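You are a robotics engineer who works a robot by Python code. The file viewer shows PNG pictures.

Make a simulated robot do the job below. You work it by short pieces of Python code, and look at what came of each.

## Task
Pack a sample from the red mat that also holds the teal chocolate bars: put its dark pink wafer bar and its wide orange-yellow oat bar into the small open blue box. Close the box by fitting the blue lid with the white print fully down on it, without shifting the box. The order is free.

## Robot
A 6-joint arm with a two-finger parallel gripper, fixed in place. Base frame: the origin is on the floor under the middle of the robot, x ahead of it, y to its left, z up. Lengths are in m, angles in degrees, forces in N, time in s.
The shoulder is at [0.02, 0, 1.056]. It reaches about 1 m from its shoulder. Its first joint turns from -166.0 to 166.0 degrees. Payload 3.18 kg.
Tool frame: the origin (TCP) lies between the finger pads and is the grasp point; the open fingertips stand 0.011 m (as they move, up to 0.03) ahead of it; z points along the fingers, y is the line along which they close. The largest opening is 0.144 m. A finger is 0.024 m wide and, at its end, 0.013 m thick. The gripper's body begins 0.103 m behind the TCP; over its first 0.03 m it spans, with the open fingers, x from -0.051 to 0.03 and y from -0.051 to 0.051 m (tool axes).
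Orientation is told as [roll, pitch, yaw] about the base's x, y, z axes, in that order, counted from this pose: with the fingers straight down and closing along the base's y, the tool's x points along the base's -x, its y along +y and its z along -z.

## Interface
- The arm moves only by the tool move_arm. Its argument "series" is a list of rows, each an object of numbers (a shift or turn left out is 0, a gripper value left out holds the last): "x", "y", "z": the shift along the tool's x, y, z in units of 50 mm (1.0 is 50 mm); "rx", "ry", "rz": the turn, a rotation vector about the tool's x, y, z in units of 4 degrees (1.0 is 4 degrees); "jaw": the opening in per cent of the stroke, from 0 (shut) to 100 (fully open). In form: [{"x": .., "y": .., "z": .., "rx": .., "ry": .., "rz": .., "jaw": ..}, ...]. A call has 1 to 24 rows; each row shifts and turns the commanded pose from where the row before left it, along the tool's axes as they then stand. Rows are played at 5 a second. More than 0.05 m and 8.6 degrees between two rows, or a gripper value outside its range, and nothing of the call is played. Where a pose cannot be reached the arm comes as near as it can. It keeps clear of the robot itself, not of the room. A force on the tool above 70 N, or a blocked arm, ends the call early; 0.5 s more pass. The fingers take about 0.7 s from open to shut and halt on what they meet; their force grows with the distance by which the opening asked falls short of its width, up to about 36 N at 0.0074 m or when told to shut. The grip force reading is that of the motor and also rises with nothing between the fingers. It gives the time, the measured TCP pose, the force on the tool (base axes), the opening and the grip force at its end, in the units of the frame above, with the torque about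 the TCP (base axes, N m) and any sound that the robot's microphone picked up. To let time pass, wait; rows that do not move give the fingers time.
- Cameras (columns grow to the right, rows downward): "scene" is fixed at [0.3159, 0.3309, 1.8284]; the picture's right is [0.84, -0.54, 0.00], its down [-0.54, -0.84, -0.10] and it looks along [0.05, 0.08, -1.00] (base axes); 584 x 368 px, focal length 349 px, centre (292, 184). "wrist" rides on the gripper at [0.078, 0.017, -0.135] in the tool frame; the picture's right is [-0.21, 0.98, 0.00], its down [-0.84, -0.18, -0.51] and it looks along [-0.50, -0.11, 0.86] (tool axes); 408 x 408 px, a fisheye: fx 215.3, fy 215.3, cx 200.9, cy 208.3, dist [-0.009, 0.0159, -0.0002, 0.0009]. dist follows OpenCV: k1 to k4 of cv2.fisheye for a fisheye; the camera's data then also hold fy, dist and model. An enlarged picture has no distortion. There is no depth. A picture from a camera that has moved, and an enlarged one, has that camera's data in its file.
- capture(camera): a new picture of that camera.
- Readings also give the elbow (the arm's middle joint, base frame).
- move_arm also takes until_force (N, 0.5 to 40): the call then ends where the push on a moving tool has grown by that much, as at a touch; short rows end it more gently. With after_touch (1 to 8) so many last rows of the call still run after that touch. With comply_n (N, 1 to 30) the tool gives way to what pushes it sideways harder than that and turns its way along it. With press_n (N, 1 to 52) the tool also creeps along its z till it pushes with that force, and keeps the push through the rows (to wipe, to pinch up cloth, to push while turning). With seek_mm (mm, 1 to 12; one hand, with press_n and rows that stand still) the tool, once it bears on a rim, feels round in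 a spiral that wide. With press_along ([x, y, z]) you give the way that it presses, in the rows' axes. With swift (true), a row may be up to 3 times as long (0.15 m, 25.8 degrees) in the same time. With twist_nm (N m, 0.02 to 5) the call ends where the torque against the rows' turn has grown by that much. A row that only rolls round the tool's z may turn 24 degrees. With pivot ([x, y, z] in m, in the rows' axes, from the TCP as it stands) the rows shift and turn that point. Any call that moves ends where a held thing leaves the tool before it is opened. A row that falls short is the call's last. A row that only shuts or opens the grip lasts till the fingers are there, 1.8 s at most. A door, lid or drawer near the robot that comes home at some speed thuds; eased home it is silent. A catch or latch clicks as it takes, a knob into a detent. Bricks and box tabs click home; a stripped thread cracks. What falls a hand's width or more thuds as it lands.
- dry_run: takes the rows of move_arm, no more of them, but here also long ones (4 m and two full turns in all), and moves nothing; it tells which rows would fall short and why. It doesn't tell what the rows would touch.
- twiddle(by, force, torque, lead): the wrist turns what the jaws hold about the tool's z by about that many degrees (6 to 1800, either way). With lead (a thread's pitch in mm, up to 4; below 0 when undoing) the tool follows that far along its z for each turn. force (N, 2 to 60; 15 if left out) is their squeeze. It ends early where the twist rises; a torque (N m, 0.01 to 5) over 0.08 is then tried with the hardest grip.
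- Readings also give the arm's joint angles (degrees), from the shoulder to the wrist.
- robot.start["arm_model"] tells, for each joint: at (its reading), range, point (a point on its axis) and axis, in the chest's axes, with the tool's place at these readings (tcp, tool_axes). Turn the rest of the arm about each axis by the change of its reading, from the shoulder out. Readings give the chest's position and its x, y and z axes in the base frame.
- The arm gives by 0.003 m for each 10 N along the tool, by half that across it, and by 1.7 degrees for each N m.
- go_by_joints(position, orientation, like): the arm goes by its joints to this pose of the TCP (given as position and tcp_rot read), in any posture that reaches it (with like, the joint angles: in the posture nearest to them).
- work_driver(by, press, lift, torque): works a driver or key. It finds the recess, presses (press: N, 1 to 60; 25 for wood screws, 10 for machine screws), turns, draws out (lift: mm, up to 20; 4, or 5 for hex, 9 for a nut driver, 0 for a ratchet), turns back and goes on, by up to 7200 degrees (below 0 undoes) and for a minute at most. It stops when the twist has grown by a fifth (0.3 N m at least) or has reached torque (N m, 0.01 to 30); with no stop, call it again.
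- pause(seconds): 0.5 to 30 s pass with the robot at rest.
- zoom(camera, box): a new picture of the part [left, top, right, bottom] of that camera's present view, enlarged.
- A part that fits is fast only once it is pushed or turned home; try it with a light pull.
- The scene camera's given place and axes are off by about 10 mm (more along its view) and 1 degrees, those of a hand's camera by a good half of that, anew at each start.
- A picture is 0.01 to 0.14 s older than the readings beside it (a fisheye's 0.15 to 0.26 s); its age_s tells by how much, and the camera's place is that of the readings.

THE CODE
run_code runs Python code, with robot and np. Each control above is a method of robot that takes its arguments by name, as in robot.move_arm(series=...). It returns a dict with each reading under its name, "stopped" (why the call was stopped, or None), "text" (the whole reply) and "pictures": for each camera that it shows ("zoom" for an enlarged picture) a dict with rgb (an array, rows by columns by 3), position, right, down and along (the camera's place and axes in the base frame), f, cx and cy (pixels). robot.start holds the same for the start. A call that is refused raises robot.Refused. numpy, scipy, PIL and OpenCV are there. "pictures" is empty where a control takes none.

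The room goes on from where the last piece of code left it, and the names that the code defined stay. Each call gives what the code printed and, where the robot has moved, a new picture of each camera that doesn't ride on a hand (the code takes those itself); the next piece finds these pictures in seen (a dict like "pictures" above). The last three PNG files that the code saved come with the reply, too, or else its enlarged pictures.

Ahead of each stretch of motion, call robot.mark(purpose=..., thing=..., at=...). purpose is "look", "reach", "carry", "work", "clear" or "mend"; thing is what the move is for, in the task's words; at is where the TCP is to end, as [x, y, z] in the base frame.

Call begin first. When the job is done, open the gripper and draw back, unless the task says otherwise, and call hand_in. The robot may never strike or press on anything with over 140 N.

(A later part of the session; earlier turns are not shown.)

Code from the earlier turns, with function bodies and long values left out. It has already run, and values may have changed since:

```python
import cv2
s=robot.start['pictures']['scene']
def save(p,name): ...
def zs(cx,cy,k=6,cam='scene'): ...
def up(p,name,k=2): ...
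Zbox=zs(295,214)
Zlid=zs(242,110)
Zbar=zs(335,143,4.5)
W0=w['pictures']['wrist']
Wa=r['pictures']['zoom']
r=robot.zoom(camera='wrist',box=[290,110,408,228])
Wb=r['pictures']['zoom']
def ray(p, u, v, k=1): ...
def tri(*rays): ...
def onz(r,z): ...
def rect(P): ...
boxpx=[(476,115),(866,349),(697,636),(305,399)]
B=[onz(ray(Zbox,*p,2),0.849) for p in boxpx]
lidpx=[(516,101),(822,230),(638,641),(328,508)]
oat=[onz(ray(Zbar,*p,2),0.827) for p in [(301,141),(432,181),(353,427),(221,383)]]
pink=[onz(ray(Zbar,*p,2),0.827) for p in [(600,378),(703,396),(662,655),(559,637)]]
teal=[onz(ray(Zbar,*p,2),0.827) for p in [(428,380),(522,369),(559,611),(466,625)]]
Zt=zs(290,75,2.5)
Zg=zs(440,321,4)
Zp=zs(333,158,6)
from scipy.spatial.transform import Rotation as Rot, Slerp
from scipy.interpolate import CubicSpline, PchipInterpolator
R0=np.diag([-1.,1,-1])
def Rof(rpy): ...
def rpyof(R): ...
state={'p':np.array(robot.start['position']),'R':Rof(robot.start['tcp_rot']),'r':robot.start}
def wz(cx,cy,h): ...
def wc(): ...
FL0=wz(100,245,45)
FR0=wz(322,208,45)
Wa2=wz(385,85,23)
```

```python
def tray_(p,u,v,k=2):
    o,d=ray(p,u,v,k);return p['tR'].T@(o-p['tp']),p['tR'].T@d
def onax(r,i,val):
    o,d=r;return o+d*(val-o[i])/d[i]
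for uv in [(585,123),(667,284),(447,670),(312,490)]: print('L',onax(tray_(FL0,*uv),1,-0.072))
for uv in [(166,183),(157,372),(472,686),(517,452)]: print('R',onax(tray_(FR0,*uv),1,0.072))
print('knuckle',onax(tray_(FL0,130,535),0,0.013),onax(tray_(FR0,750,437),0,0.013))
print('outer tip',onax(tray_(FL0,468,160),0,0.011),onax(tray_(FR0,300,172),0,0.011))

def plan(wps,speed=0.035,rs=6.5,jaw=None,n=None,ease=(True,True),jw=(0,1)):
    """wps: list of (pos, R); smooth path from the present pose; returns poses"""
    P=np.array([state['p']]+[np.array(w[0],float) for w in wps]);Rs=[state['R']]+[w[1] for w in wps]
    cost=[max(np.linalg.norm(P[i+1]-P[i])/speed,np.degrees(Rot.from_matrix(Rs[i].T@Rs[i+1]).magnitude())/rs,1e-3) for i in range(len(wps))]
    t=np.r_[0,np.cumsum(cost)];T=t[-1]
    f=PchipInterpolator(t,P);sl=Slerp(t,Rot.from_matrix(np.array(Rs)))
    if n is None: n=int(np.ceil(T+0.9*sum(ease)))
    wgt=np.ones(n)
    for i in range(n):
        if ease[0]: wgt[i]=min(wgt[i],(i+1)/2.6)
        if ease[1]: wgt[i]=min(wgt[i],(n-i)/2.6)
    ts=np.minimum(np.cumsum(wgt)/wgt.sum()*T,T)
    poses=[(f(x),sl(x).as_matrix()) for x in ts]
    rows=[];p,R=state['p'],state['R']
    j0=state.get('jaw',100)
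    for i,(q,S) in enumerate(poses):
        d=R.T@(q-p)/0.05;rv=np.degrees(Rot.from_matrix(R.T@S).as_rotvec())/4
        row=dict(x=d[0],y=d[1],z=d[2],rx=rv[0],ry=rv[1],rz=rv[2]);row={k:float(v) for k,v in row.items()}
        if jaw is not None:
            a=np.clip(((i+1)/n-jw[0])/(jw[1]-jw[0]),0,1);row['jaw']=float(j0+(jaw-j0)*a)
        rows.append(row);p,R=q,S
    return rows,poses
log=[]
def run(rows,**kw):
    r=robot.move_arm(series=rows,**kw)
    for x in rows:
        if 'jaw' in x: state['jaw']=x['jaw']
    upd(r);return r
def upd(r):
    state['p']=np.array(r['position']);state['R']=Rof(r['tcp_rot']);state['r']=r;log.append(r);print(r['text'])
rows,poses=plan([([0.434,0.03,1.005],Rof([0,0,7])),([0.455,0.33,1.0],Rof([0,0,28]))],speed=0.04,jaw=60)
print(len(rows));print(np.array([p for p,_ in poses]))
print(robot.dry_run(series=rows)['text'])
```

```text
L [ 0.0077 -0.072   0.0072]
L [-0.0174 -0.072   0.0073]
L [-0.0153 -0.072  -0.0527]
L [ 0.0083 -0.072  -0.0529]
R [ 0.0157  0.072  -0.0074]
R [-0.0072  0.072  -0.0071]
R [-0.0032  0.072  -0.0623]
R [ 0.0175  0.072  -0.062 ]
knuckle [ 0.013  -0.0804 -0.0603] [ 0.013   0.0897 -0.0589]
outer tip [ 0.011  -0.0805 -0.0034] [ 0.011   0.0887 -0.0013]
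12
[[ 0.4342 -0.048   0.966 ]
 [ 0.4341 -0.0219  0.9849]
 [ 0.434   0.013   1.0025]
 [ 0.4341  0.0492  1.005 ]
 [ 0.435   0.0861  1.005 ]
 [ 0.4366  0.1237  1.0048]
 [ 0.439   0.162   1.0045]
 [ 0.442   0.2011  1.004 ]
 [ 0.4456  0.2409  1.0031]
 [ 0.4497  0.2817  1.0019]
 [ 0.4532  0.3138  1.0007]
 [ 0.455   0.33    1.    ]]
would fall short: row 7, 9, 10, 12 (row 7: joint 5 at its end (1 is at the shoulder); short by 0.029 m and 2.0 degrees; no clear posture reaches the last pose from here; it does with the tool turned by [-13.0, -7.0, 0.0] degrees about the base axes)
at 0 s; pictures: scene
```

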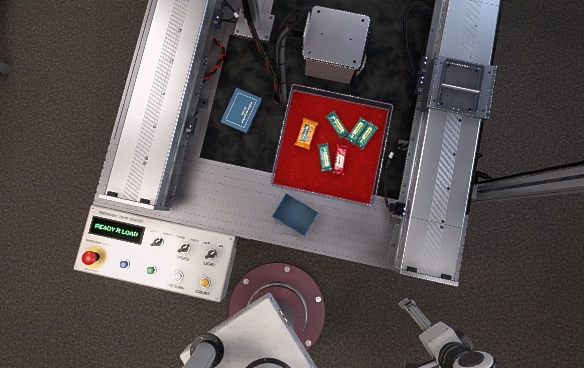

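```python
from scipy.optimize import least_squares
AM=robot.start['arm_model'];CH=np.array([0,0,1.0564])
q0=np.array(AM['at']);PT=np.array(AM['point']);AX=np.array(AM['axis']);RG=np.array(AM['range'])
def fk(q,full=False):
    R=np.eye(3);t=np.zeros(3);pts=[]
    for i in range(7):
        pts.append(R@PT[i]+t+CH)
        if i==2: continue
        Ri=Rot.from_rotvec(AX[i]/np.linalg.norm(AX[i])*np.radians(q[i]-q0[i])).as_matrix()
        t=t+R@(PT[i]-Ri@PT[i]);R=R@Ri
    p=R@np.array(AM['tcp'])+t+CH;S=R@np.array(AM['tool_axes']).T
    return (p,S,np.array(pts)) if full else (p,S)
def ik(p,R,qi=None):
    if qi is None:
        qi=q0.copy();qi[0]=-np.degrees(np.arctan2(p[1],p[0]-0.02));qi[6]=-qi[0]-rpyof(R)[2]
    idx=[0,1,3,4,5,6]
    def f(x):
        q=qi.copy();q[idx]=x;a,S=fk(q)
        return np.r_[(a-p)*10,Rot.from_matrix(S@R.T).as_rotvec()]
    r=least_squares(f,qi[idx]);q=qi.copy();q[idx]=r.x
    return np.round(q,1),round(float(np.linalg.norm(r.fun)),4)
def RL(yaw,lean): return Rof([0,-lean,yaw])  # fingers point forward (along yaw) by lean
print(RL(0,15)[:,2])
for name,c,yaw in (('oat',[0.485,0.516,0.825],39.2),('pink',[0.535,0.408,0.825],47.5),('lid',[0.362,0.676,0.825],33.9),('box',[0.329,0.335,0.825],116.2),('box',[0.329,0.335,0.825],-63.8)):
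    for lean in (0,10,15,20,25,30):
        R=RL(yaw,lean)
        print(name,yaw,lean,*[ik(np.array(c)+[0,0,dz]-0.025*R[:,2],R) for dz in (0,0.08)])
```

```text
[ 0.2588  0.     -0.9659]
oat 39.2 0 (array([-48. ,  62.7,   0. ,  48.6,   0. ,  68.7,   8.8]), 0.0) (array([-48. ,  59.1,   0. ,  42.4,   0. ,  78.5,   8.8]), 0.0)
oat 39.2 10 (array([-48.7,  53.7,   0. ,  68.6,  -2.2,  47.9,  10.8]), 0.0) (array([-48.7,  48.5,   0. ,  64.6,  -1.9,  57.1,  10.4]), 0.0)
oat 39.2 15 (array([-49. ,  50.5,   0. ,  76.3,  -4.1,  38.5,  12.7]), 0.0) (array([-49. ,  44.8,   0. ,  72.9,  -3.4,  47.6,  11.8]), 0.0)
oat 39.2 20 (array([-49.4,  48. ,   0. ,  83.2,  -7.1,  29.3,  15.9]), 0.0) (array([-49.4,  41.8,   0. ,  80.2,  -5.6,  38.4,  14. ]), 0.0)
oat 39.2 25 (array([-49.8,  46.1,   0. ,  89.4, -12.9,  20.4,  21.8]), 0.0) (array([-49.8,  39.4,   0. ,  86.8,  -9.1,  29.5,  17.6]), 0.0)
oat 39.2 30 (array([-50.3,  44.8,   0. ,  94.9, -27.3,  12.1,  36.4]), 0.0) (array([-50.3,  37.5,   0. ,  92.8, -15.6,  20.9,  24.3]), 0.0)
pink 47.5 0 (array([-38.4,  55.3,   0. ,  64.2,   0. ,  60.4,  -9.1]), 0.0) (array([-38.4,  50.6,   0. ,  59.8,   0. ,  69.7,  -9.1]), 0.0)
pink 47.5 10 (array([-37.6,  48.3,   0. ,  79.9,   2.6,  41.9, -11.6]), 0.0) (array([-37.6,  42.5,   0. ,  76.4,   2.2,  51.3, -11.1]), 0.0)
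pink 47.5 15 (array([-37.2,  45.6,   0. ,  86.6,   4.9,  33. , -14. ]), 0.0) (array([-37.2,  39.4,   0. ,  83.4,   3.9,  42.5, -12.8]), 0.0)
pink 47.5 20 (array([-36.8,  43.5,   0. ,  92.7,   8.9,  24.3, -18.2]), 0.0) (array([-36.8,  36.8,   0. ,  89.9,   6.6,  33.8, -15.6]), 0.0)
pink 47.5 25 (array([-36.3,  42. ,   0. ,  98.3,  17.6,  15.8, -27.1]), 0.0) (array([-36.3,  34.7,   0. ,  95.8,  11.1,  25.3, -20.2]), 0.0)
pink 47.5 30 (array([-35.8,  41. ,   0. , 103.4,  43.7,   8.4, -53.6]), 0.0) (array([-35.8,  33.1,   0. , 101.4,  20.2,  17.1, -29.5]), 0.0)
lid 33.9 0 (array([-63.2,  79.9,   0. ,  12. ,   0. ,  83.2,  29.3]), 0.0911) (array([-63.2,  73.7,   0. ,  12. ,   0. ,  87.4,  29.3]), 0.1286)
lid 33.9 10 (array([-65.1,  68.3,   0. ,  37.5,  -5.7,  65.7,  33.2]), 0.0) (array([-65.1,  66.2,   0. ,  28.4,  -5.3,  76.9,  32.1]), 0.0)
lid 33.9 15 (array([-66.2,  62.9,   0. ,  49.9,  -9.7,  54.8,  37.1]), 0.0) (array([-66.2,  58.9,   0. ,  44.5,  -8.8,  64.1,  35.3]), 0.0)
lid 33.9 20 (array([-67.3,  59.3,   0. ,  58.9, -15.2,  45.8,  42.5]), 0.0) (array([-67.3,  54.4,   0. ,  54.9, -13.4,  54.5,  39.7]), 0.0)
lid 33.9 25 (array([-68.4,  56.8,   0. ,  66.3, -22.8,  38.2,  50.2]), 0.0) (array([-68.4,  51.2,   0. ,  63.2, -19.4,  46.3,  45.6]), 0.0)
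lid 33.9 30 (array([-69.6,  55. ,   0. ,  72.5, -33.5,  31.9,  61.2]), 0.0) (array([-69.6,  48.9,   0. ,  70. , -27.5,  39.2,  53.8]), 0.0)
box 116.2 0 (array([-47.3,  31.1,   0. , 114.9,   0. ,  34. , -68.9]), 0.0) (array([-47.3,  22.9,   0. , 111.4,   0. ,  45.6, -68.9]), 0.0)
box 116.2 10 (array([-41.2,  30.1,   0. , 118.1,  19.3,  30.6, -91.6]), 0.0) (array([-41.2,  21.5,   0. , 114.8,  14.5,  42. , -85.7]), 0.0)
box 116.2 15 (array([ -38. ,   30.2,    0. ,  119.4,   29.8,   30.7, -104. ]), 0.0) (array([-38. ,  21.4,   0. , 116.2,  22.5,  41.5, -95. ]), 0.0)
box 116.2 20 (array([ -34.8,   30.8,    0. ,  120.4,   39.7,   32. , -115.9]), 0.0) (array([ -34.8,   21.7,    0. ,  117.4,   30.4,   41.9, -104.4]), 0.0)
box 116.2 25 (array([ -31.7,   31.8,    0. ,  121.1,   48.1,   34.4, -126.5]), 0.0) (array([ -31.7,   22.4,    0. ,  118.5,   37.9,   43.2, -113.5]), 0.0)
box 116.2 30 (array([ -28.7,   33.2,    0. ,  121.5,   55. ,   37.6, -135.6]), 0.0) (array([ -28.7,   23.5,    0. ,  119.4,   44.7,   45.3, -121.9]), 0.0)
box -63.8 0 (array([-47.3,  31.1,   0. , 114.9,   0. ,  34. , 111.1]), 0.0) (array([-47.3,  22.9,   0. , 111.5,   0. ,  45.6, 111.1]), 0.0)
box -63.8 10 (array([-53. ,  33.6,   0. , 110.9, -13.7,  40.9, 127.6]), 0.0) (array([-53. ,  25.7,   0. , 107.6, -11.4,  51.8, 124.2]), 0.0)
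box -63.8 15 (array([-55.6,  35.3,   0. , 108.6, -18.5,  45.1, 133.6]), 0.0) (array([-55.6,  27.5,   0. , 105.5, -15.9,  55.5, 129.4]), 0.0)
box -63.8 20 (array([-58. ,  37.4,   0. , 106.1, -22.4,  49.6, 138.4]), 0.0) (array([-58. ,  29.6,   0. , 103.3, -19.7,  59.5, 133.7]), 0.0)
box -63.8 25 (array([-60.2,  39.6,   0. , 103.5, -25.5,  54.3, 142.3]), 0.0) (array([-60.2,  31.9,   0. , 101. , -23. ,  63.6, 137.4]), 0.0)
box -63.8 30 (array([-62.3,  42.2,   0. , 100.7, -28.1,  59.1, 145.4]), 0.0) (array([-62.3,  34.5,   0. ,  98.7, -25.9,  67.8, 140.4]), 0.0)
at 0 s; pictures: none, as the robot has not moved
```

```python
def chk(rows,poses):
    q=None;Q=[]
    for p,R in poses:
        q,e=ik(p,R,q);Q.append(q)
    Q=np.array(Q);print('n',len(rows),'qmin',Q.min(0),'qmax',Q.max(0))
    print('max step',max(np.linalg.norm([r['x'],r['y'],r['z']]) for r in rows)*0.05,max(np.linalg.norm([r['rx'],r['ry'],r['rz']]) for r in rows)*4)
    t=robot.dry_run(series=rows)['text'];print(t);return 'short' not in t.split(':')[0]
rows,poses=plan([([0.436,0.02,1.0],RL(7,5)),([0.445,0.30,0.985],RL(26,12))],speed=0.04,jaw=65)
ok=chk(rows,poses);print(ok)
if ok:
    robot.mark(purpose='reach',thing='wide orange-yellow oat bar',at=[0.48,0.512,0.85])
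    run(rows)
    W1=wc();up(W1,'a.png',3)
```

```text
n 12 qmin [-36.3   9.4   0.  106.   -3.2  42.1  -8. ] qmax [  6.8  20.1   0.  117.9   0.6  48.4  12.4]
max step 0.037899903442561896 3.384989349868773
every row is in reach
True
clock: 3.0
position: [0.4446, 0.3006, 0.9838]
tcp_rot: [-0.2, -12.0, 25.9]
force: [0.7, -0.3, -0.3]
moment: [-0.01, 0.03, 0.02]
opening: 0.0931
finger_force: 0.1
joint angles: [-36.5, 20.2, 0.0, 106.1, -3.6, 42.0, 13.1]
elbow: [0.1568, 0.1, 1.4105]
joints allow a turn about the tool's z of: [160.0, -180.0]
chest position: [-0.0008, -0.0003, 1.0564]
chest axes: [[1.0, 0.0, 0.0], [0.0, 1.0, 0.0], [0.0, 0.0, 1.0]]
at 3 s; pictures: scene, a.png
```

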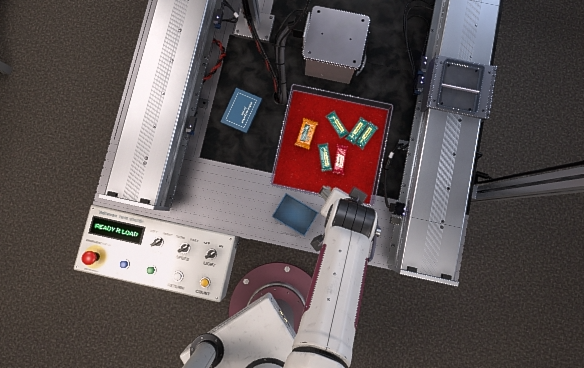

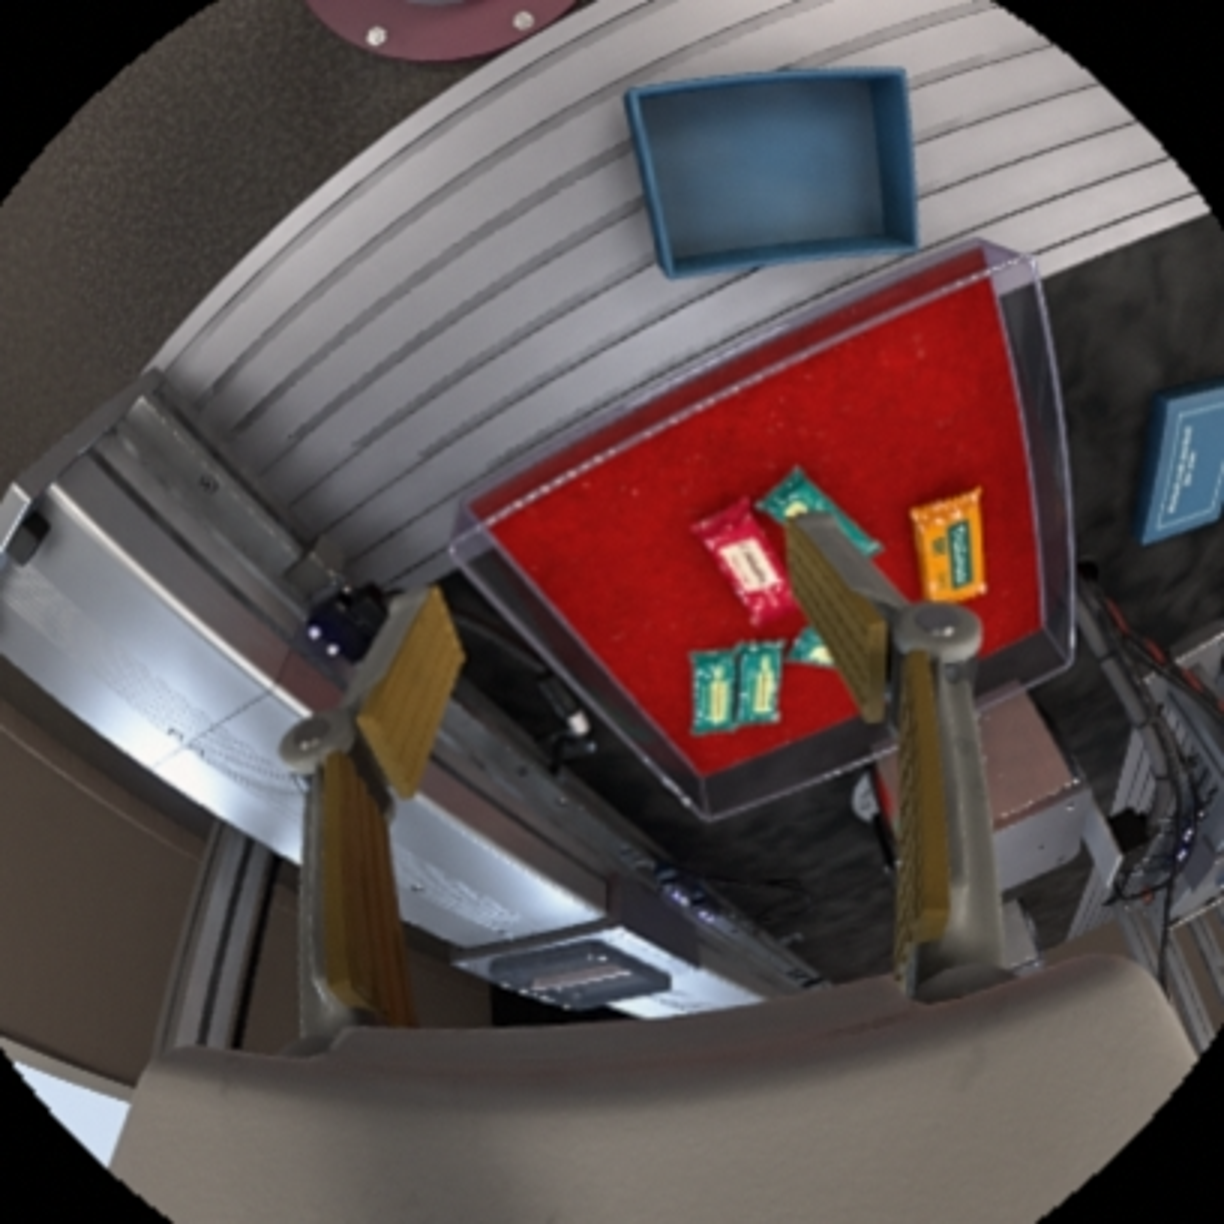

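```python
B1=wz(257,58,55);O1=wz(316,183,26);P1=wz(252,183,32)
up(B1,'a.png',3);up(O1,'b.png',3);up(P1,'c.png',3)
L1=wz(388,152,32);FL1=wz(130,230,42);FR1=wz(290,205,42)
```

```text
at 3 s; pictures: a.png, b.png, c.png
```

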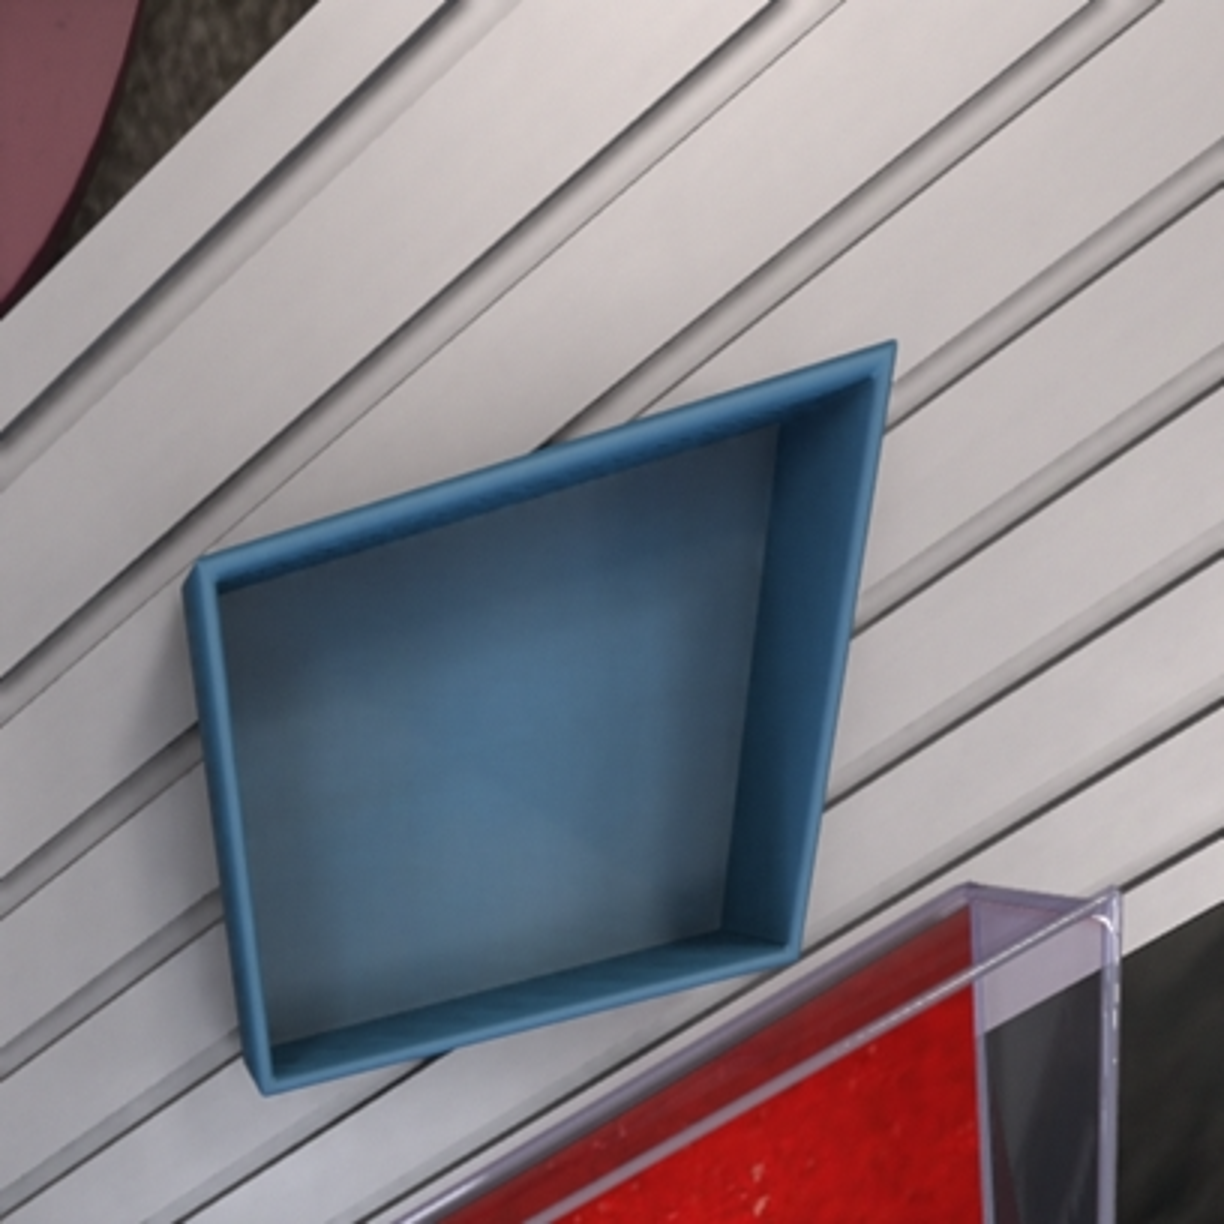

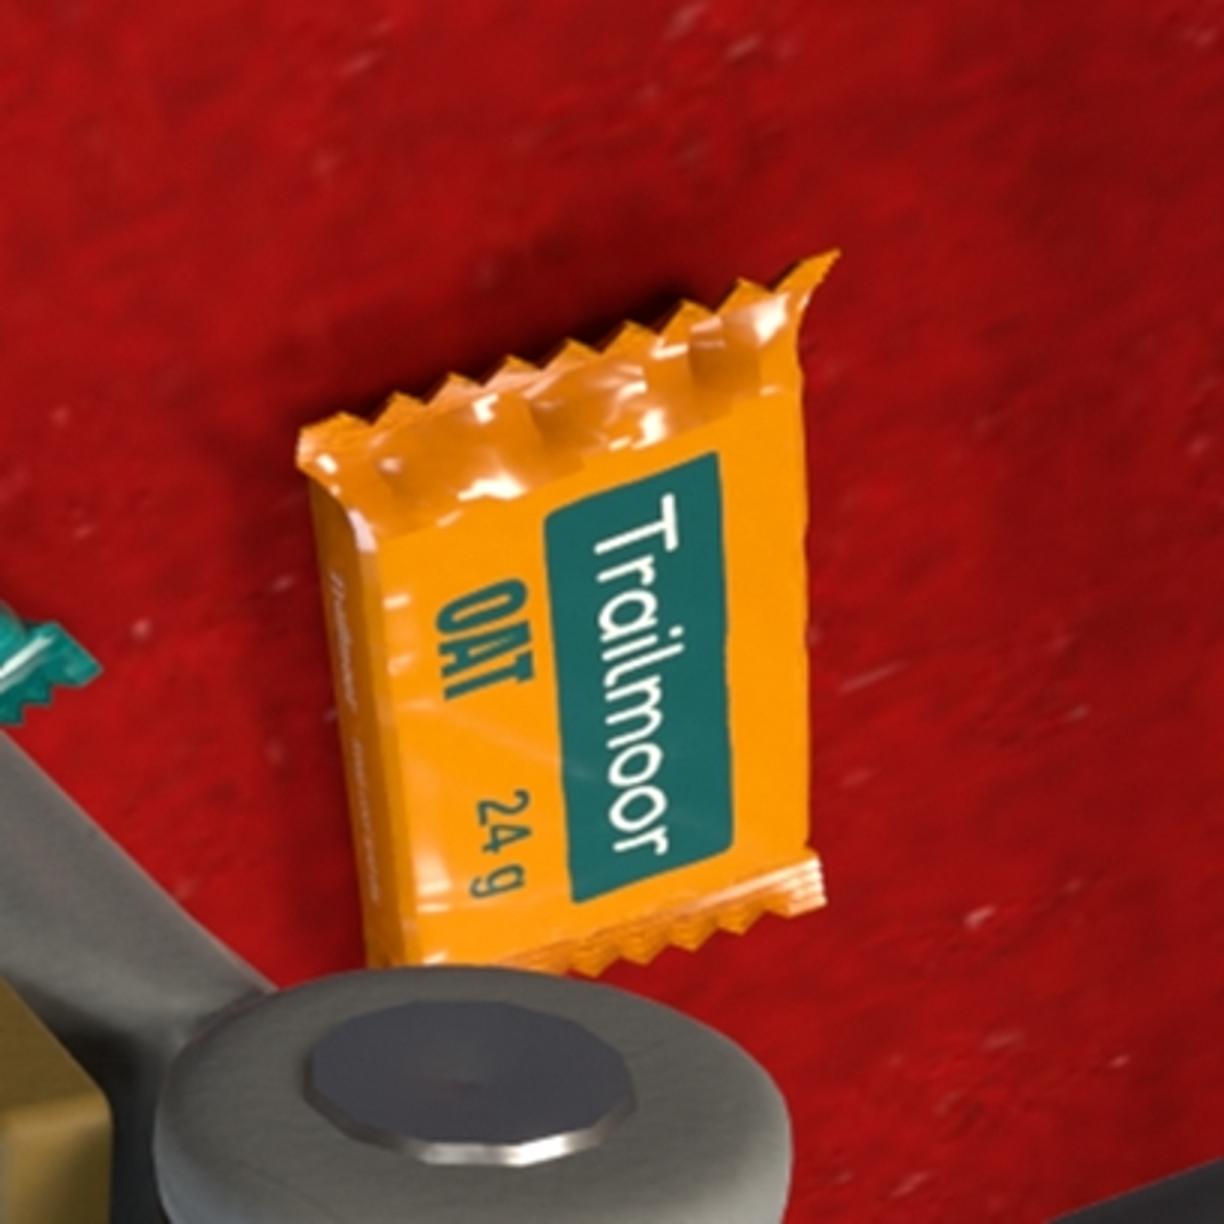

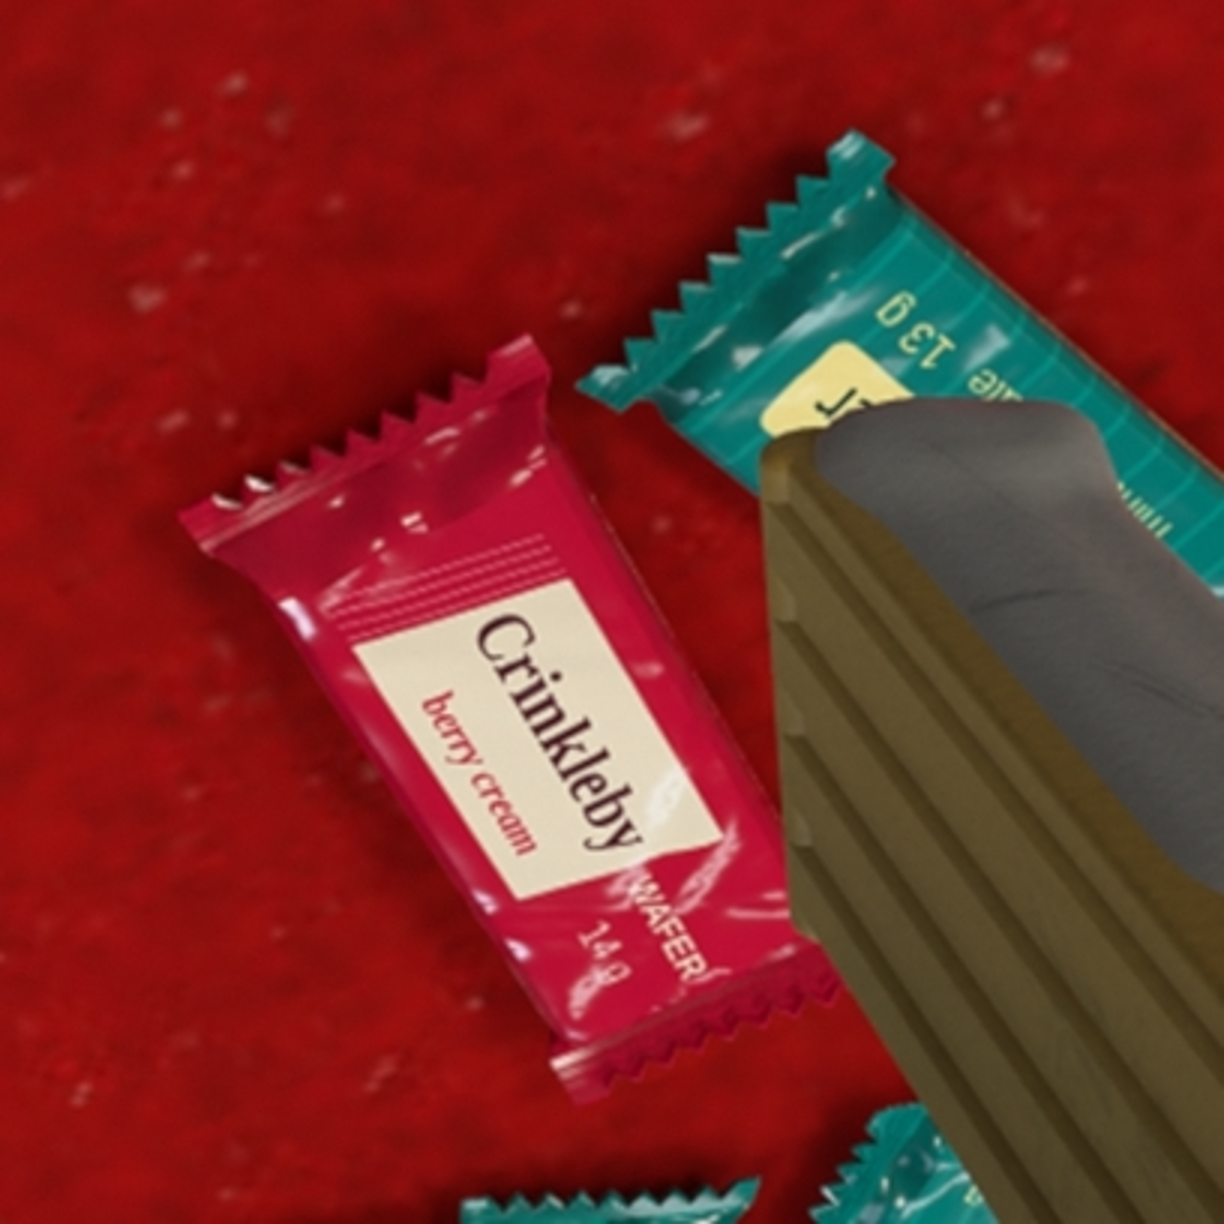

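```python
up(L1,'a.png',3);up(FL1,'b.png',2);up(FR1,'c.png',2)
for p in (W1,B1,O1): print(p['position'],p['tR'].T@(p['position']-p['tp']), (p['tR'].T@np.c_[p['right'],p['down'],p['along']]).ravel())
```

```text
[0.3439 0.2712 1.1003] [ 0.0769  0.0171 -0.1355] [-0.2074 -0.8421 -0.4978  0.9783 -0.1778 -0.1066  0.0011 -0.5091  0.8607]
[0.3439 0.2712 1.1003] [ 0.0769  0.0171 -0.1355] [-0.2074 -0.8421 -0.4978  0.9783 -0.1778 -0.1066  0.0011 -0.5091  0.8607]
[0.3439 0.2712 1.1003] [ 0.0769  0.0171 -0.1355] [-0.2074 -0.8421 -0.4978  0.9783 -0.1778 -0.1066  0.0011 -0.5091  0.8607]
at 3 s; pictures: a.png, b.png, c.png
```

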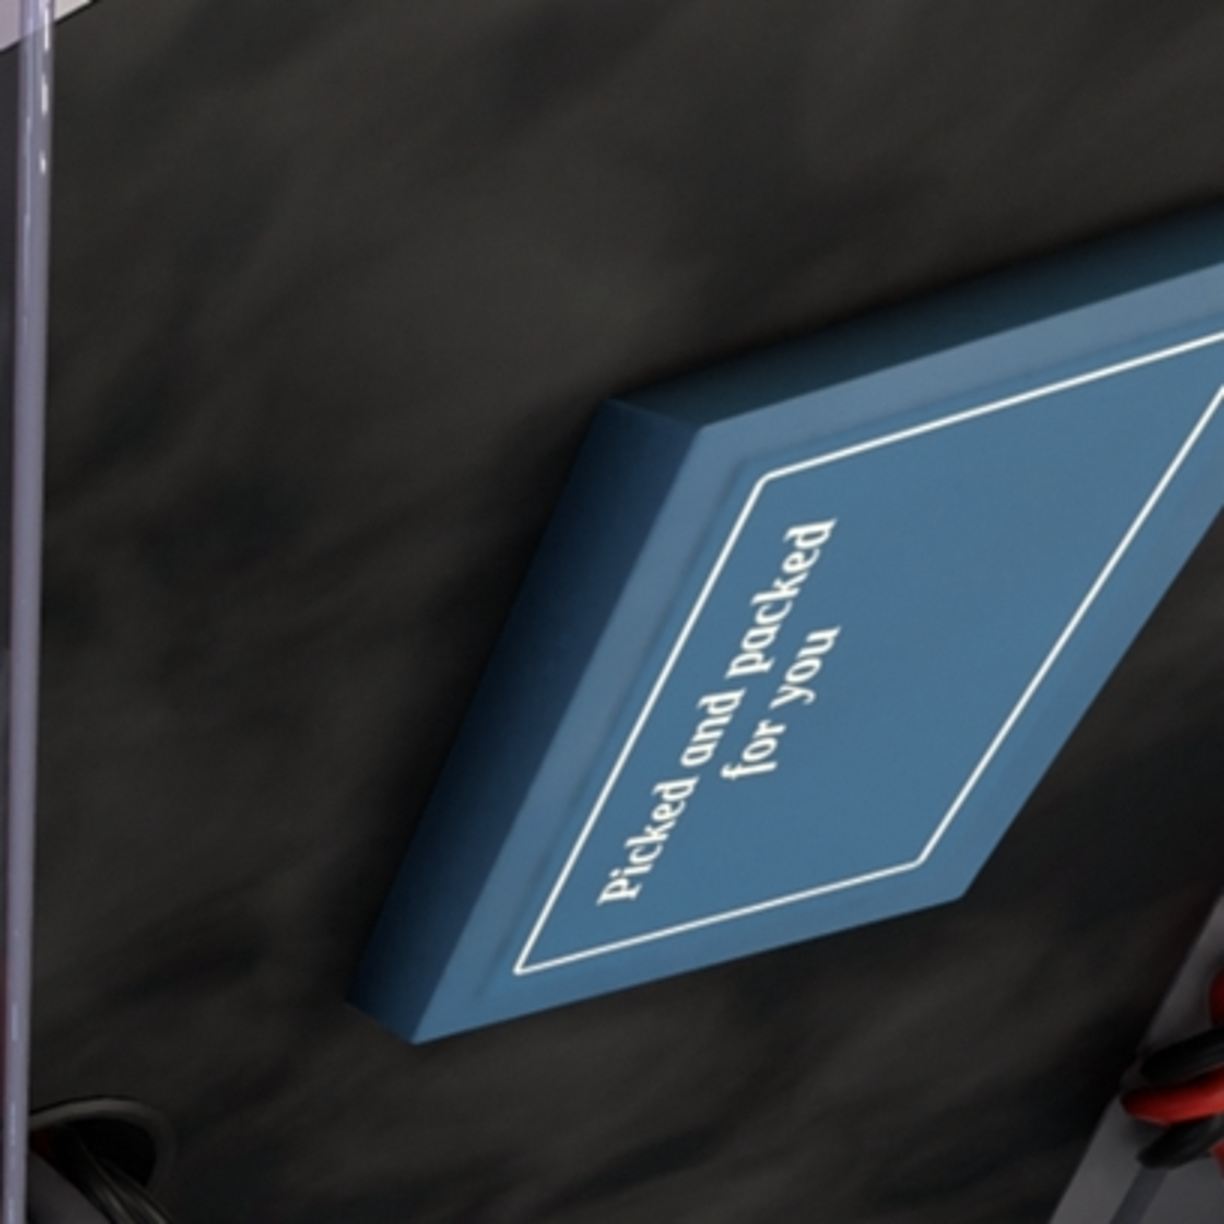

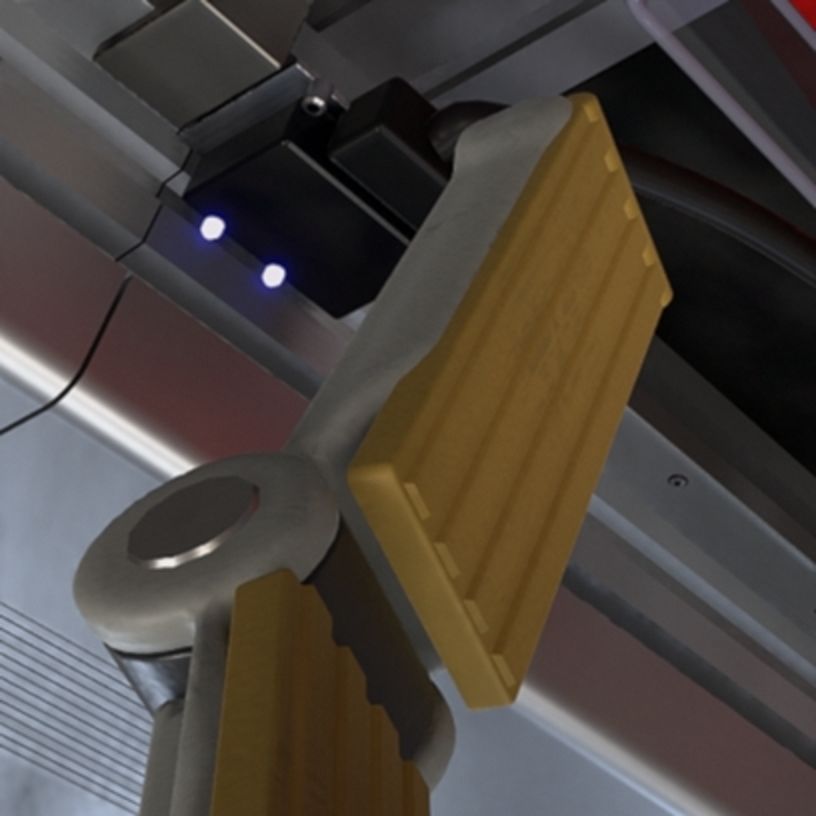

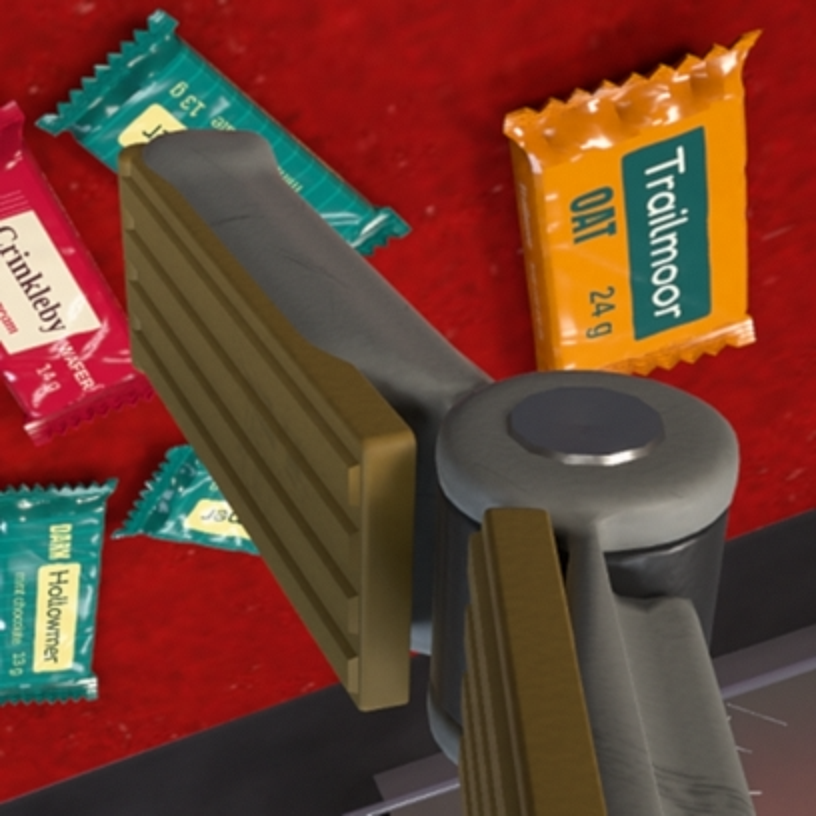

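```python
obs=[] # name, pic, u, v, k, sigma px (in upsampled px)
def add(p,k,d,sg=2.0):
    for n,(u,v) in d.items(): obs.append((n,p,u,v,k,sg))
add(Zbox,2,dict(bT=(476,115),bR=(866,349),bB=(697,636),bL=(305,399)))
add(B1,3,dict(bL=(896,340),bT=(798,960),bR=(266,1094),bB=(199,559)),3)
add(Wa2,2,dict(bB=(684,435),bR=(661,696)),3)
add(Zbar,2,dict(o1=(271,344),o2=(362,209),oc1=(221,383),oc2=(353,427),oc3=(301,141)))
add(O1,3,dict(o1=(718,452),o2=(573,903),oc1=(839,249),oc2=(300,430),oc3=(826,904)),4)
add(Zp,2,dict(p1=(620,457),p2=(696,489),p3=(717,345),p4=(644,316),pc1=(711,571),pc2=(575,546),tc1=(450,531),tc2=(576,513),tc3=(524,187)))
add(P1,3,dict(p1=(570,579),p2=(353,647),p3=(519,899),p4=(722,838),pc1=(178,516),pc2=(528,333),tc1=(853,128),tc2=(576,385)),4)
add(Wa,2,dict(pc1=(593,792),tc1=(729,690),tc3=(770,778),tc2=(669,746)),2)
add(Zlid,2,dict(l1=(611,578),l2=(759,254),l3=(540,161),l4=(389,485),lc1=(638,641),lc2=(822,230),lc3=(516,101),lc4=(328,508)))
add(L1,3,dict(l1=(764,479),l2=(517,972),l3=(920,863),lc1=(702,428),lc2=(414,1045),lc3=(962,897)),4)
fobs=[] # pic, side, xsign, which(0 tip,1 back), u,v,k
def addf(p,side,pts,k=2):
    for (xs,wh),uv in zip([(1,0),(-1,0),(-1,1),(1,1)],pts):
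        if uv is not None: fobs.append((p,side,xs,wh,uv[0],uv[1],k))
addf(FL0,-1,[(585,123),(667,284),(447,670),(312,490)]);addf(FR0,1,[(166,183),(157,372),(472,686),(517,452)])
addf(FL1,-1,[(594,94),(673,296),(513,703),(392,472)]);addf(FR1,1,[(120,152),(133,360),(361,709),(364,443)])
MP=np.array([0.077,0.017,-0.1355]);MR=Rot.from_matrix(np.array([[-0.2082,-0.8422,-0.4973],[0.9781,-0.1785,-0.1068],[0.001,-0.5086,0.861]])).as_matrix()
def camR(p): return Rot.from_matrix(np.c_[p['right'],p['down'],p['along']]).as_matrix()
def nrm(p,u,v,k):
    o,d=ray(p,u,v,k);c=np.c_[p['right'],p['down'],p['along']].T@d;return c[:2]/c[2]
def isw(p): return 'tp' in p
def pkey(p): return tuple(np.round(p['position'],4))
cal=dict(s=np.zeros(6),w=np.zeros(6),pose={})
def cam(p,c=None):
    c=c or cal
    R=p.setdefault('_R',camR(p)) if '_R' not in p else p['_R'];o=np.array(p['position'])
    x=c['w'] if isw(p) else c['s']
    if isw(p): x=x+c['pose'].get(pkey(p),0)
    return o+R@x[:3],R@cv2.Rodrigues(np.array(x[3:],float))[0]
def cray(p,u,v,k):
    o,R=cam(p);d=R@np.r_[nrm(p,u,v,k),1];return o,d/np.linalg.norm(d)
def toolcam(c=None):
    x=(c or cal)['w'];return MP+MR@x[:3],MR@cv2.Rodrigues(np.array(x[3:],float))[0]
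def tlray(p,u,v,k):
    o,R=toolcam();d=R@np.r_[nrm(p,u,v,k),1];return o,d/np.linalg.norm(d)
def BA(verbose=True):
    global PTS,FIN
    names=sorted({o[0] for o in obs});names=[n for n in names if len({pkey(o[1]) for o in obs if o[0]==n})>1]
    O=[(names.index(n),p,nrm(p,u,v,k),p['f']*k/sg) for n,p,u,v,k,sg in obs if n in names]
    keys=sorted({pkey(o[1]) for o in O if isw(o[1])});ops=sorted({f[0]['open'] for f in fobs})
    F=[(ops.index(p['open']),sd,xs,wh,nrm(p,u,v,k),p['f']*k/4) for p,sd,xs,wh,u,v,k in fobs]
    X0=np.array([tri(*[cray(p,u,v,k) for m,p,u,v,k,sg in obs if m==n])[0] for n in names])
    x0=np.r_[cal['s'],cal['w'],np.zeros(6*len(keys)),[0.0115,0.011,0.058,0,0],np.full(len(ops),0.02),X0.ravel()]
    def un(x):
        c=dict(s=x[:6],w=x[6:12],pose={k:x[12+6*i:18+6*i] for i,k in enumerate(keys)});j=12+6*len(keys)
        return c,x[j:j+5],x[j+5:j+5+len(ops)],x[j+5+len(ops):].reshape(-1,3)
    def f(x):
        c,g,tz,X=un(x);r=[];cc={}
        for i,p,n,w_ in O:
            if id(p) not in cc: cc[id(p)]=cam(p,c)
            o,R=cc[id(p)];q=R.T@(X[i]-o);r+=list((q[:2]/q[2]-n)*w_)
        o,R=toolcam(c)
        for i,sd,xs,wh,n,w_ in F:
            q=R.T@(np.array([xs*g[wh],sd*(ops[i]/2+g[3+wh]),tz[i]-wh*g[2]])-o);r+=list((q[:2]/q[2]-n)*w_)
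        r+=list(c['s']/[.01,.01,.015,.017,.017,.017])+list(c['w']/[.005,.005,.005,.01,.01,.01])
        for k in keys: r+=list(c['pose'][k]/[.0003,.0003,.0003,.001,.001,.001])
        r+=[(g[0]-0.0118)/0.0006,g[3]/0.0005,g[4]/0.001,(tz[-1]-0.011)/TIPS]
        return np.array(r)
    sol=least_squares(f,x0,x_scale=0.001,loss='soft_l1',f_scale=2)
    c,g,tz,X=un(sol.x);cal.update(c);PTS=dict(zip(names,X));FIN=(g,dict(zip(ops,tz)))
    sd=np.sqrt(np.diag(np.linalg.inv(sol.jac.T@sol.jac)))
    print('rms',np.sqrt(np.mean(sol.fun**2)),'max',np.abs(sol.fun).max(),'frms',np.sqrt(np.mean(sol.fun[2*len(O):2*len(O)+2*len(F)]**2)))
    print('scene',c['s'],'\nwrist',c['w'],'sd',sd[6:12],'\ntoolcam',toolcam()[0],'\nfinger',g,ops,tz)
    if verbose:
        for i,n in enumerate(names): print(n,X[i],sd[len(sd)-3*len(names)+3*i:][:3])
    return sol
TIPS=0.01
sol=BA()
```

```text
rms 0.3262202888855392 max 1.8733555790007785 frms 0.39963656937383013
scene [-0.004  -0.0008 -0.0135  0.0116 -0.0035  0.0003] 
wrist [-0.0051 -0.0028  0.0059  0.0042  0.0048  0.0061] sd [0.0005 0.0021 0.0033 0.0058 0.0031 0.0015] 
toolcam [ 0.0775  0.0119 -0.129 ] 
finger [0.0118 0.0115 0.0558 0.     0.0019] [0.0931, 0.1435] [0.0225 0.0078]
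bB [0.3178 0.2822 0.8332] [0.0012 0.0009 0.0045]
bL [0.2692 0.3804 0.8323] [0.0012 0.0015 0.005 ]
bR [0.3888 0.3174 0.8346] [0.0014 0.001  0.0045]
bT [0.3408 0.4158 0.8332] [0.0014 0.0017 0.0049]
l1 [0.3426 0.6515 0.8172] [0.0018 0.0034 0.005 ]
l2 [0.4185 0.7024 0.8174] [0.0023 0.0037 0.0051]
l3 [0.3847 0.7532 0.8176] [0.0023 0.0043 0.0052]
lc1 [0.3395 0.6341 0.817 ] [0.0018 0.0033 0.005 ]
lc2 [0.4354 0.6991 0.8171] [0.0024 0.0036 0.0051]
lc3 [0.388  0.7702 0.8171] [0.0023 0.0044 0.0052]
o1 [0.462  0.5264 0.82  ] [0.0022 0.0022 0.0048]
o2 [0.5128 0.5486 0.8193] [0.0025 0.0023 0.0049]
oc1 [0.4416 0.5244 0.8186] [0.0021 0.0023 0.0048]
oc2 [0.4701 0.4887 0.8164] [0.0022 0.002  0.0048]
oc3 [0.5095 0.5801 0.8153] [0.0026 0.0025 0.0049]
p1 [0.5105 0.4053 0.8171] [0.0022 0.0014 0.0047]
p2 [0.5217 0.3885 0.8173] [0.0023 0.0013 0.0047]
p3 [0.5465 0.4156 0.817 ] [0.0024 0.0014 0.0047]
p4 [0.5351 0.4316 0.8175] [0.0024 0.0015 0.0047]
pc1 [0.5144 0.3696 0.8128] [0.0021 0.0011 0.0046]
pc2 [0.4894 0.393  0.8137] [0.0021 0.0013 0.0047]
tc1 [0.4659 0.4131 0.8118] [0.002  0.0014 0.0046]
tc2 [0.4942 0.4    0.8121] [0.0021 0.0013 0.0046]
tc3 [0.5294 0.476  0.8114] [0.0024 0.0018 0.0048]
at 3 s; pictures: none, as the robot has not moved
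```

```python
TIPS=0.001
sol=BA(False)
c=(PTS['oc2']+PTS['oc3'])/2;print(c)
R=RL(39.3,15)
rows,poses=plan([(c-0.095*R[:,2],R)],speed=0.04,jaw=42)
if chk(rows,poses):
    robot.mark(purpose='reach',thing='wide orange-yellow oat bar',at=[float(x) for x in c-0.025*R[:,2]])
    run(rows);print(poses[-1][0])
    W2=wc();up(W2,'a.png',3)
```

```text
rms 0.33404583969409324 max 1.9070113571748954 frms 0.3882003400362391
scene [-0.0039 -0.001  -0.0112  0.0116 -0.0035  0.001 ] 
wrist [-0.005  -0.0042  0.0083  0.0048  0.004   0.0065] sd [0.0005 0.0011 0.0013 0.0058 0.0029 0.0014] 
toolcam [ 0.0774  0.012  -0.1262] 
finger [0.0118 0.0115 0.0559 0.0001 0.0019] [0.0931, 0.1435] [0.0255 0.0108]
[0.4904 0.5348 0.8127]
n 8 qmin [-50.1  21.7   0.   74.3  -4.2  41.   13.2] qmax [-37.6  46.4   0.  104.8  -3.7  44.6  14.5]
max step 0.037110524335873085 2.184184064149319
every row is in reach
clock: 5.0
position: [0.4718, 0.5196, 0.9063]
tcp_rot: [0.3, -14.8, 39.4]
force: [-0.8, -0.4, -0.2]
moment: [0.01, 0.01, 0.0]
opening: 0.0604
finger_force: 0.0
joint angles: [-49.9, 46.3, 0.0, 74.0, -3.4, 45.1, 12.7]
elbow: [0.2192, 0.2385, 1.2964]
joints allow a turn about the tool's z of: [160.0, -180.0]
chest position: [-0.0008, -0.0003, 1.0564]
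chest axes: [[1.0, 0.0, 0.0], [0.0, 1.0, 0.0], [0.0, 0.0, 1.0]]
[0.4713 0.5192 0.9045]
at 5 s; pictures: scene, a.png
```

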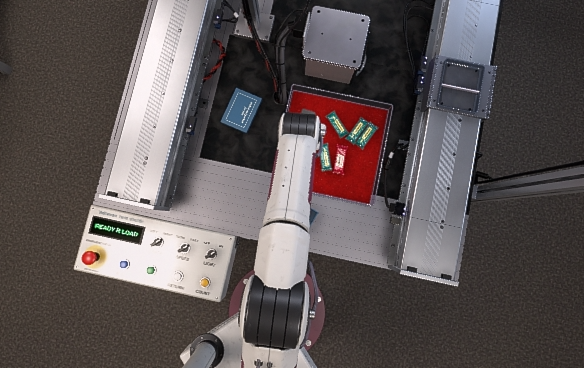

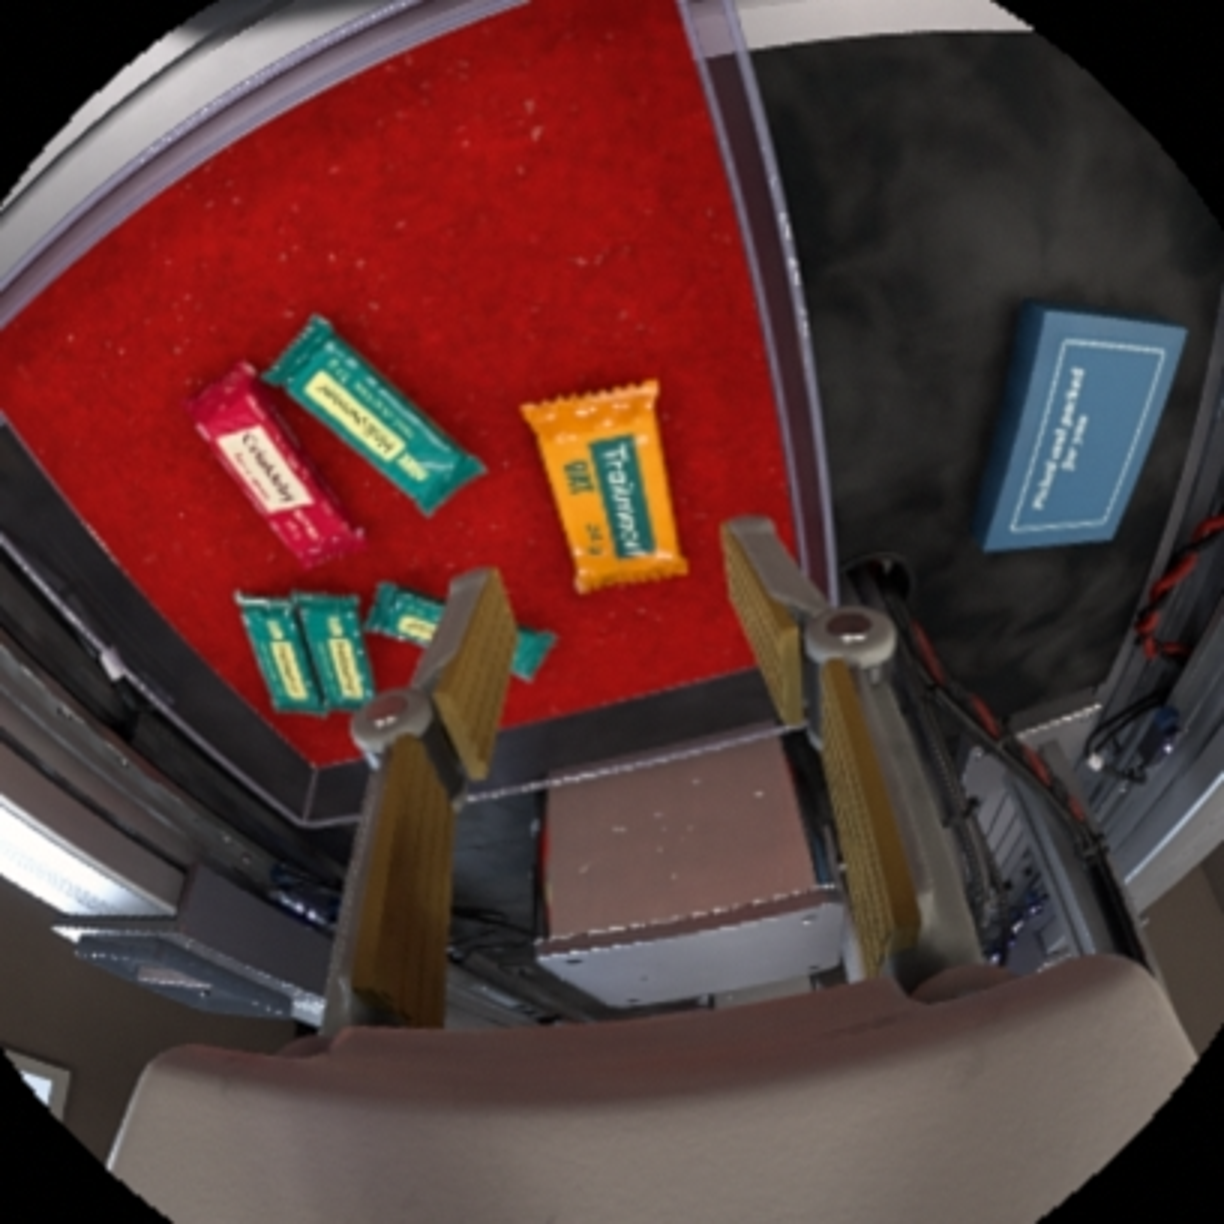

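```python
O2=wz(202,162,44);P2=wz(112,146,54);L2=wz(360,142,48)
up(O2,'a.png',3);up(P2,'b.png',3);up(L2,'c.png',3)
FL2=wz(150,225,42);FR2=wz(268,207,42)
```

```text
at 5 s; pictures: a.png, b.png, c.png
```

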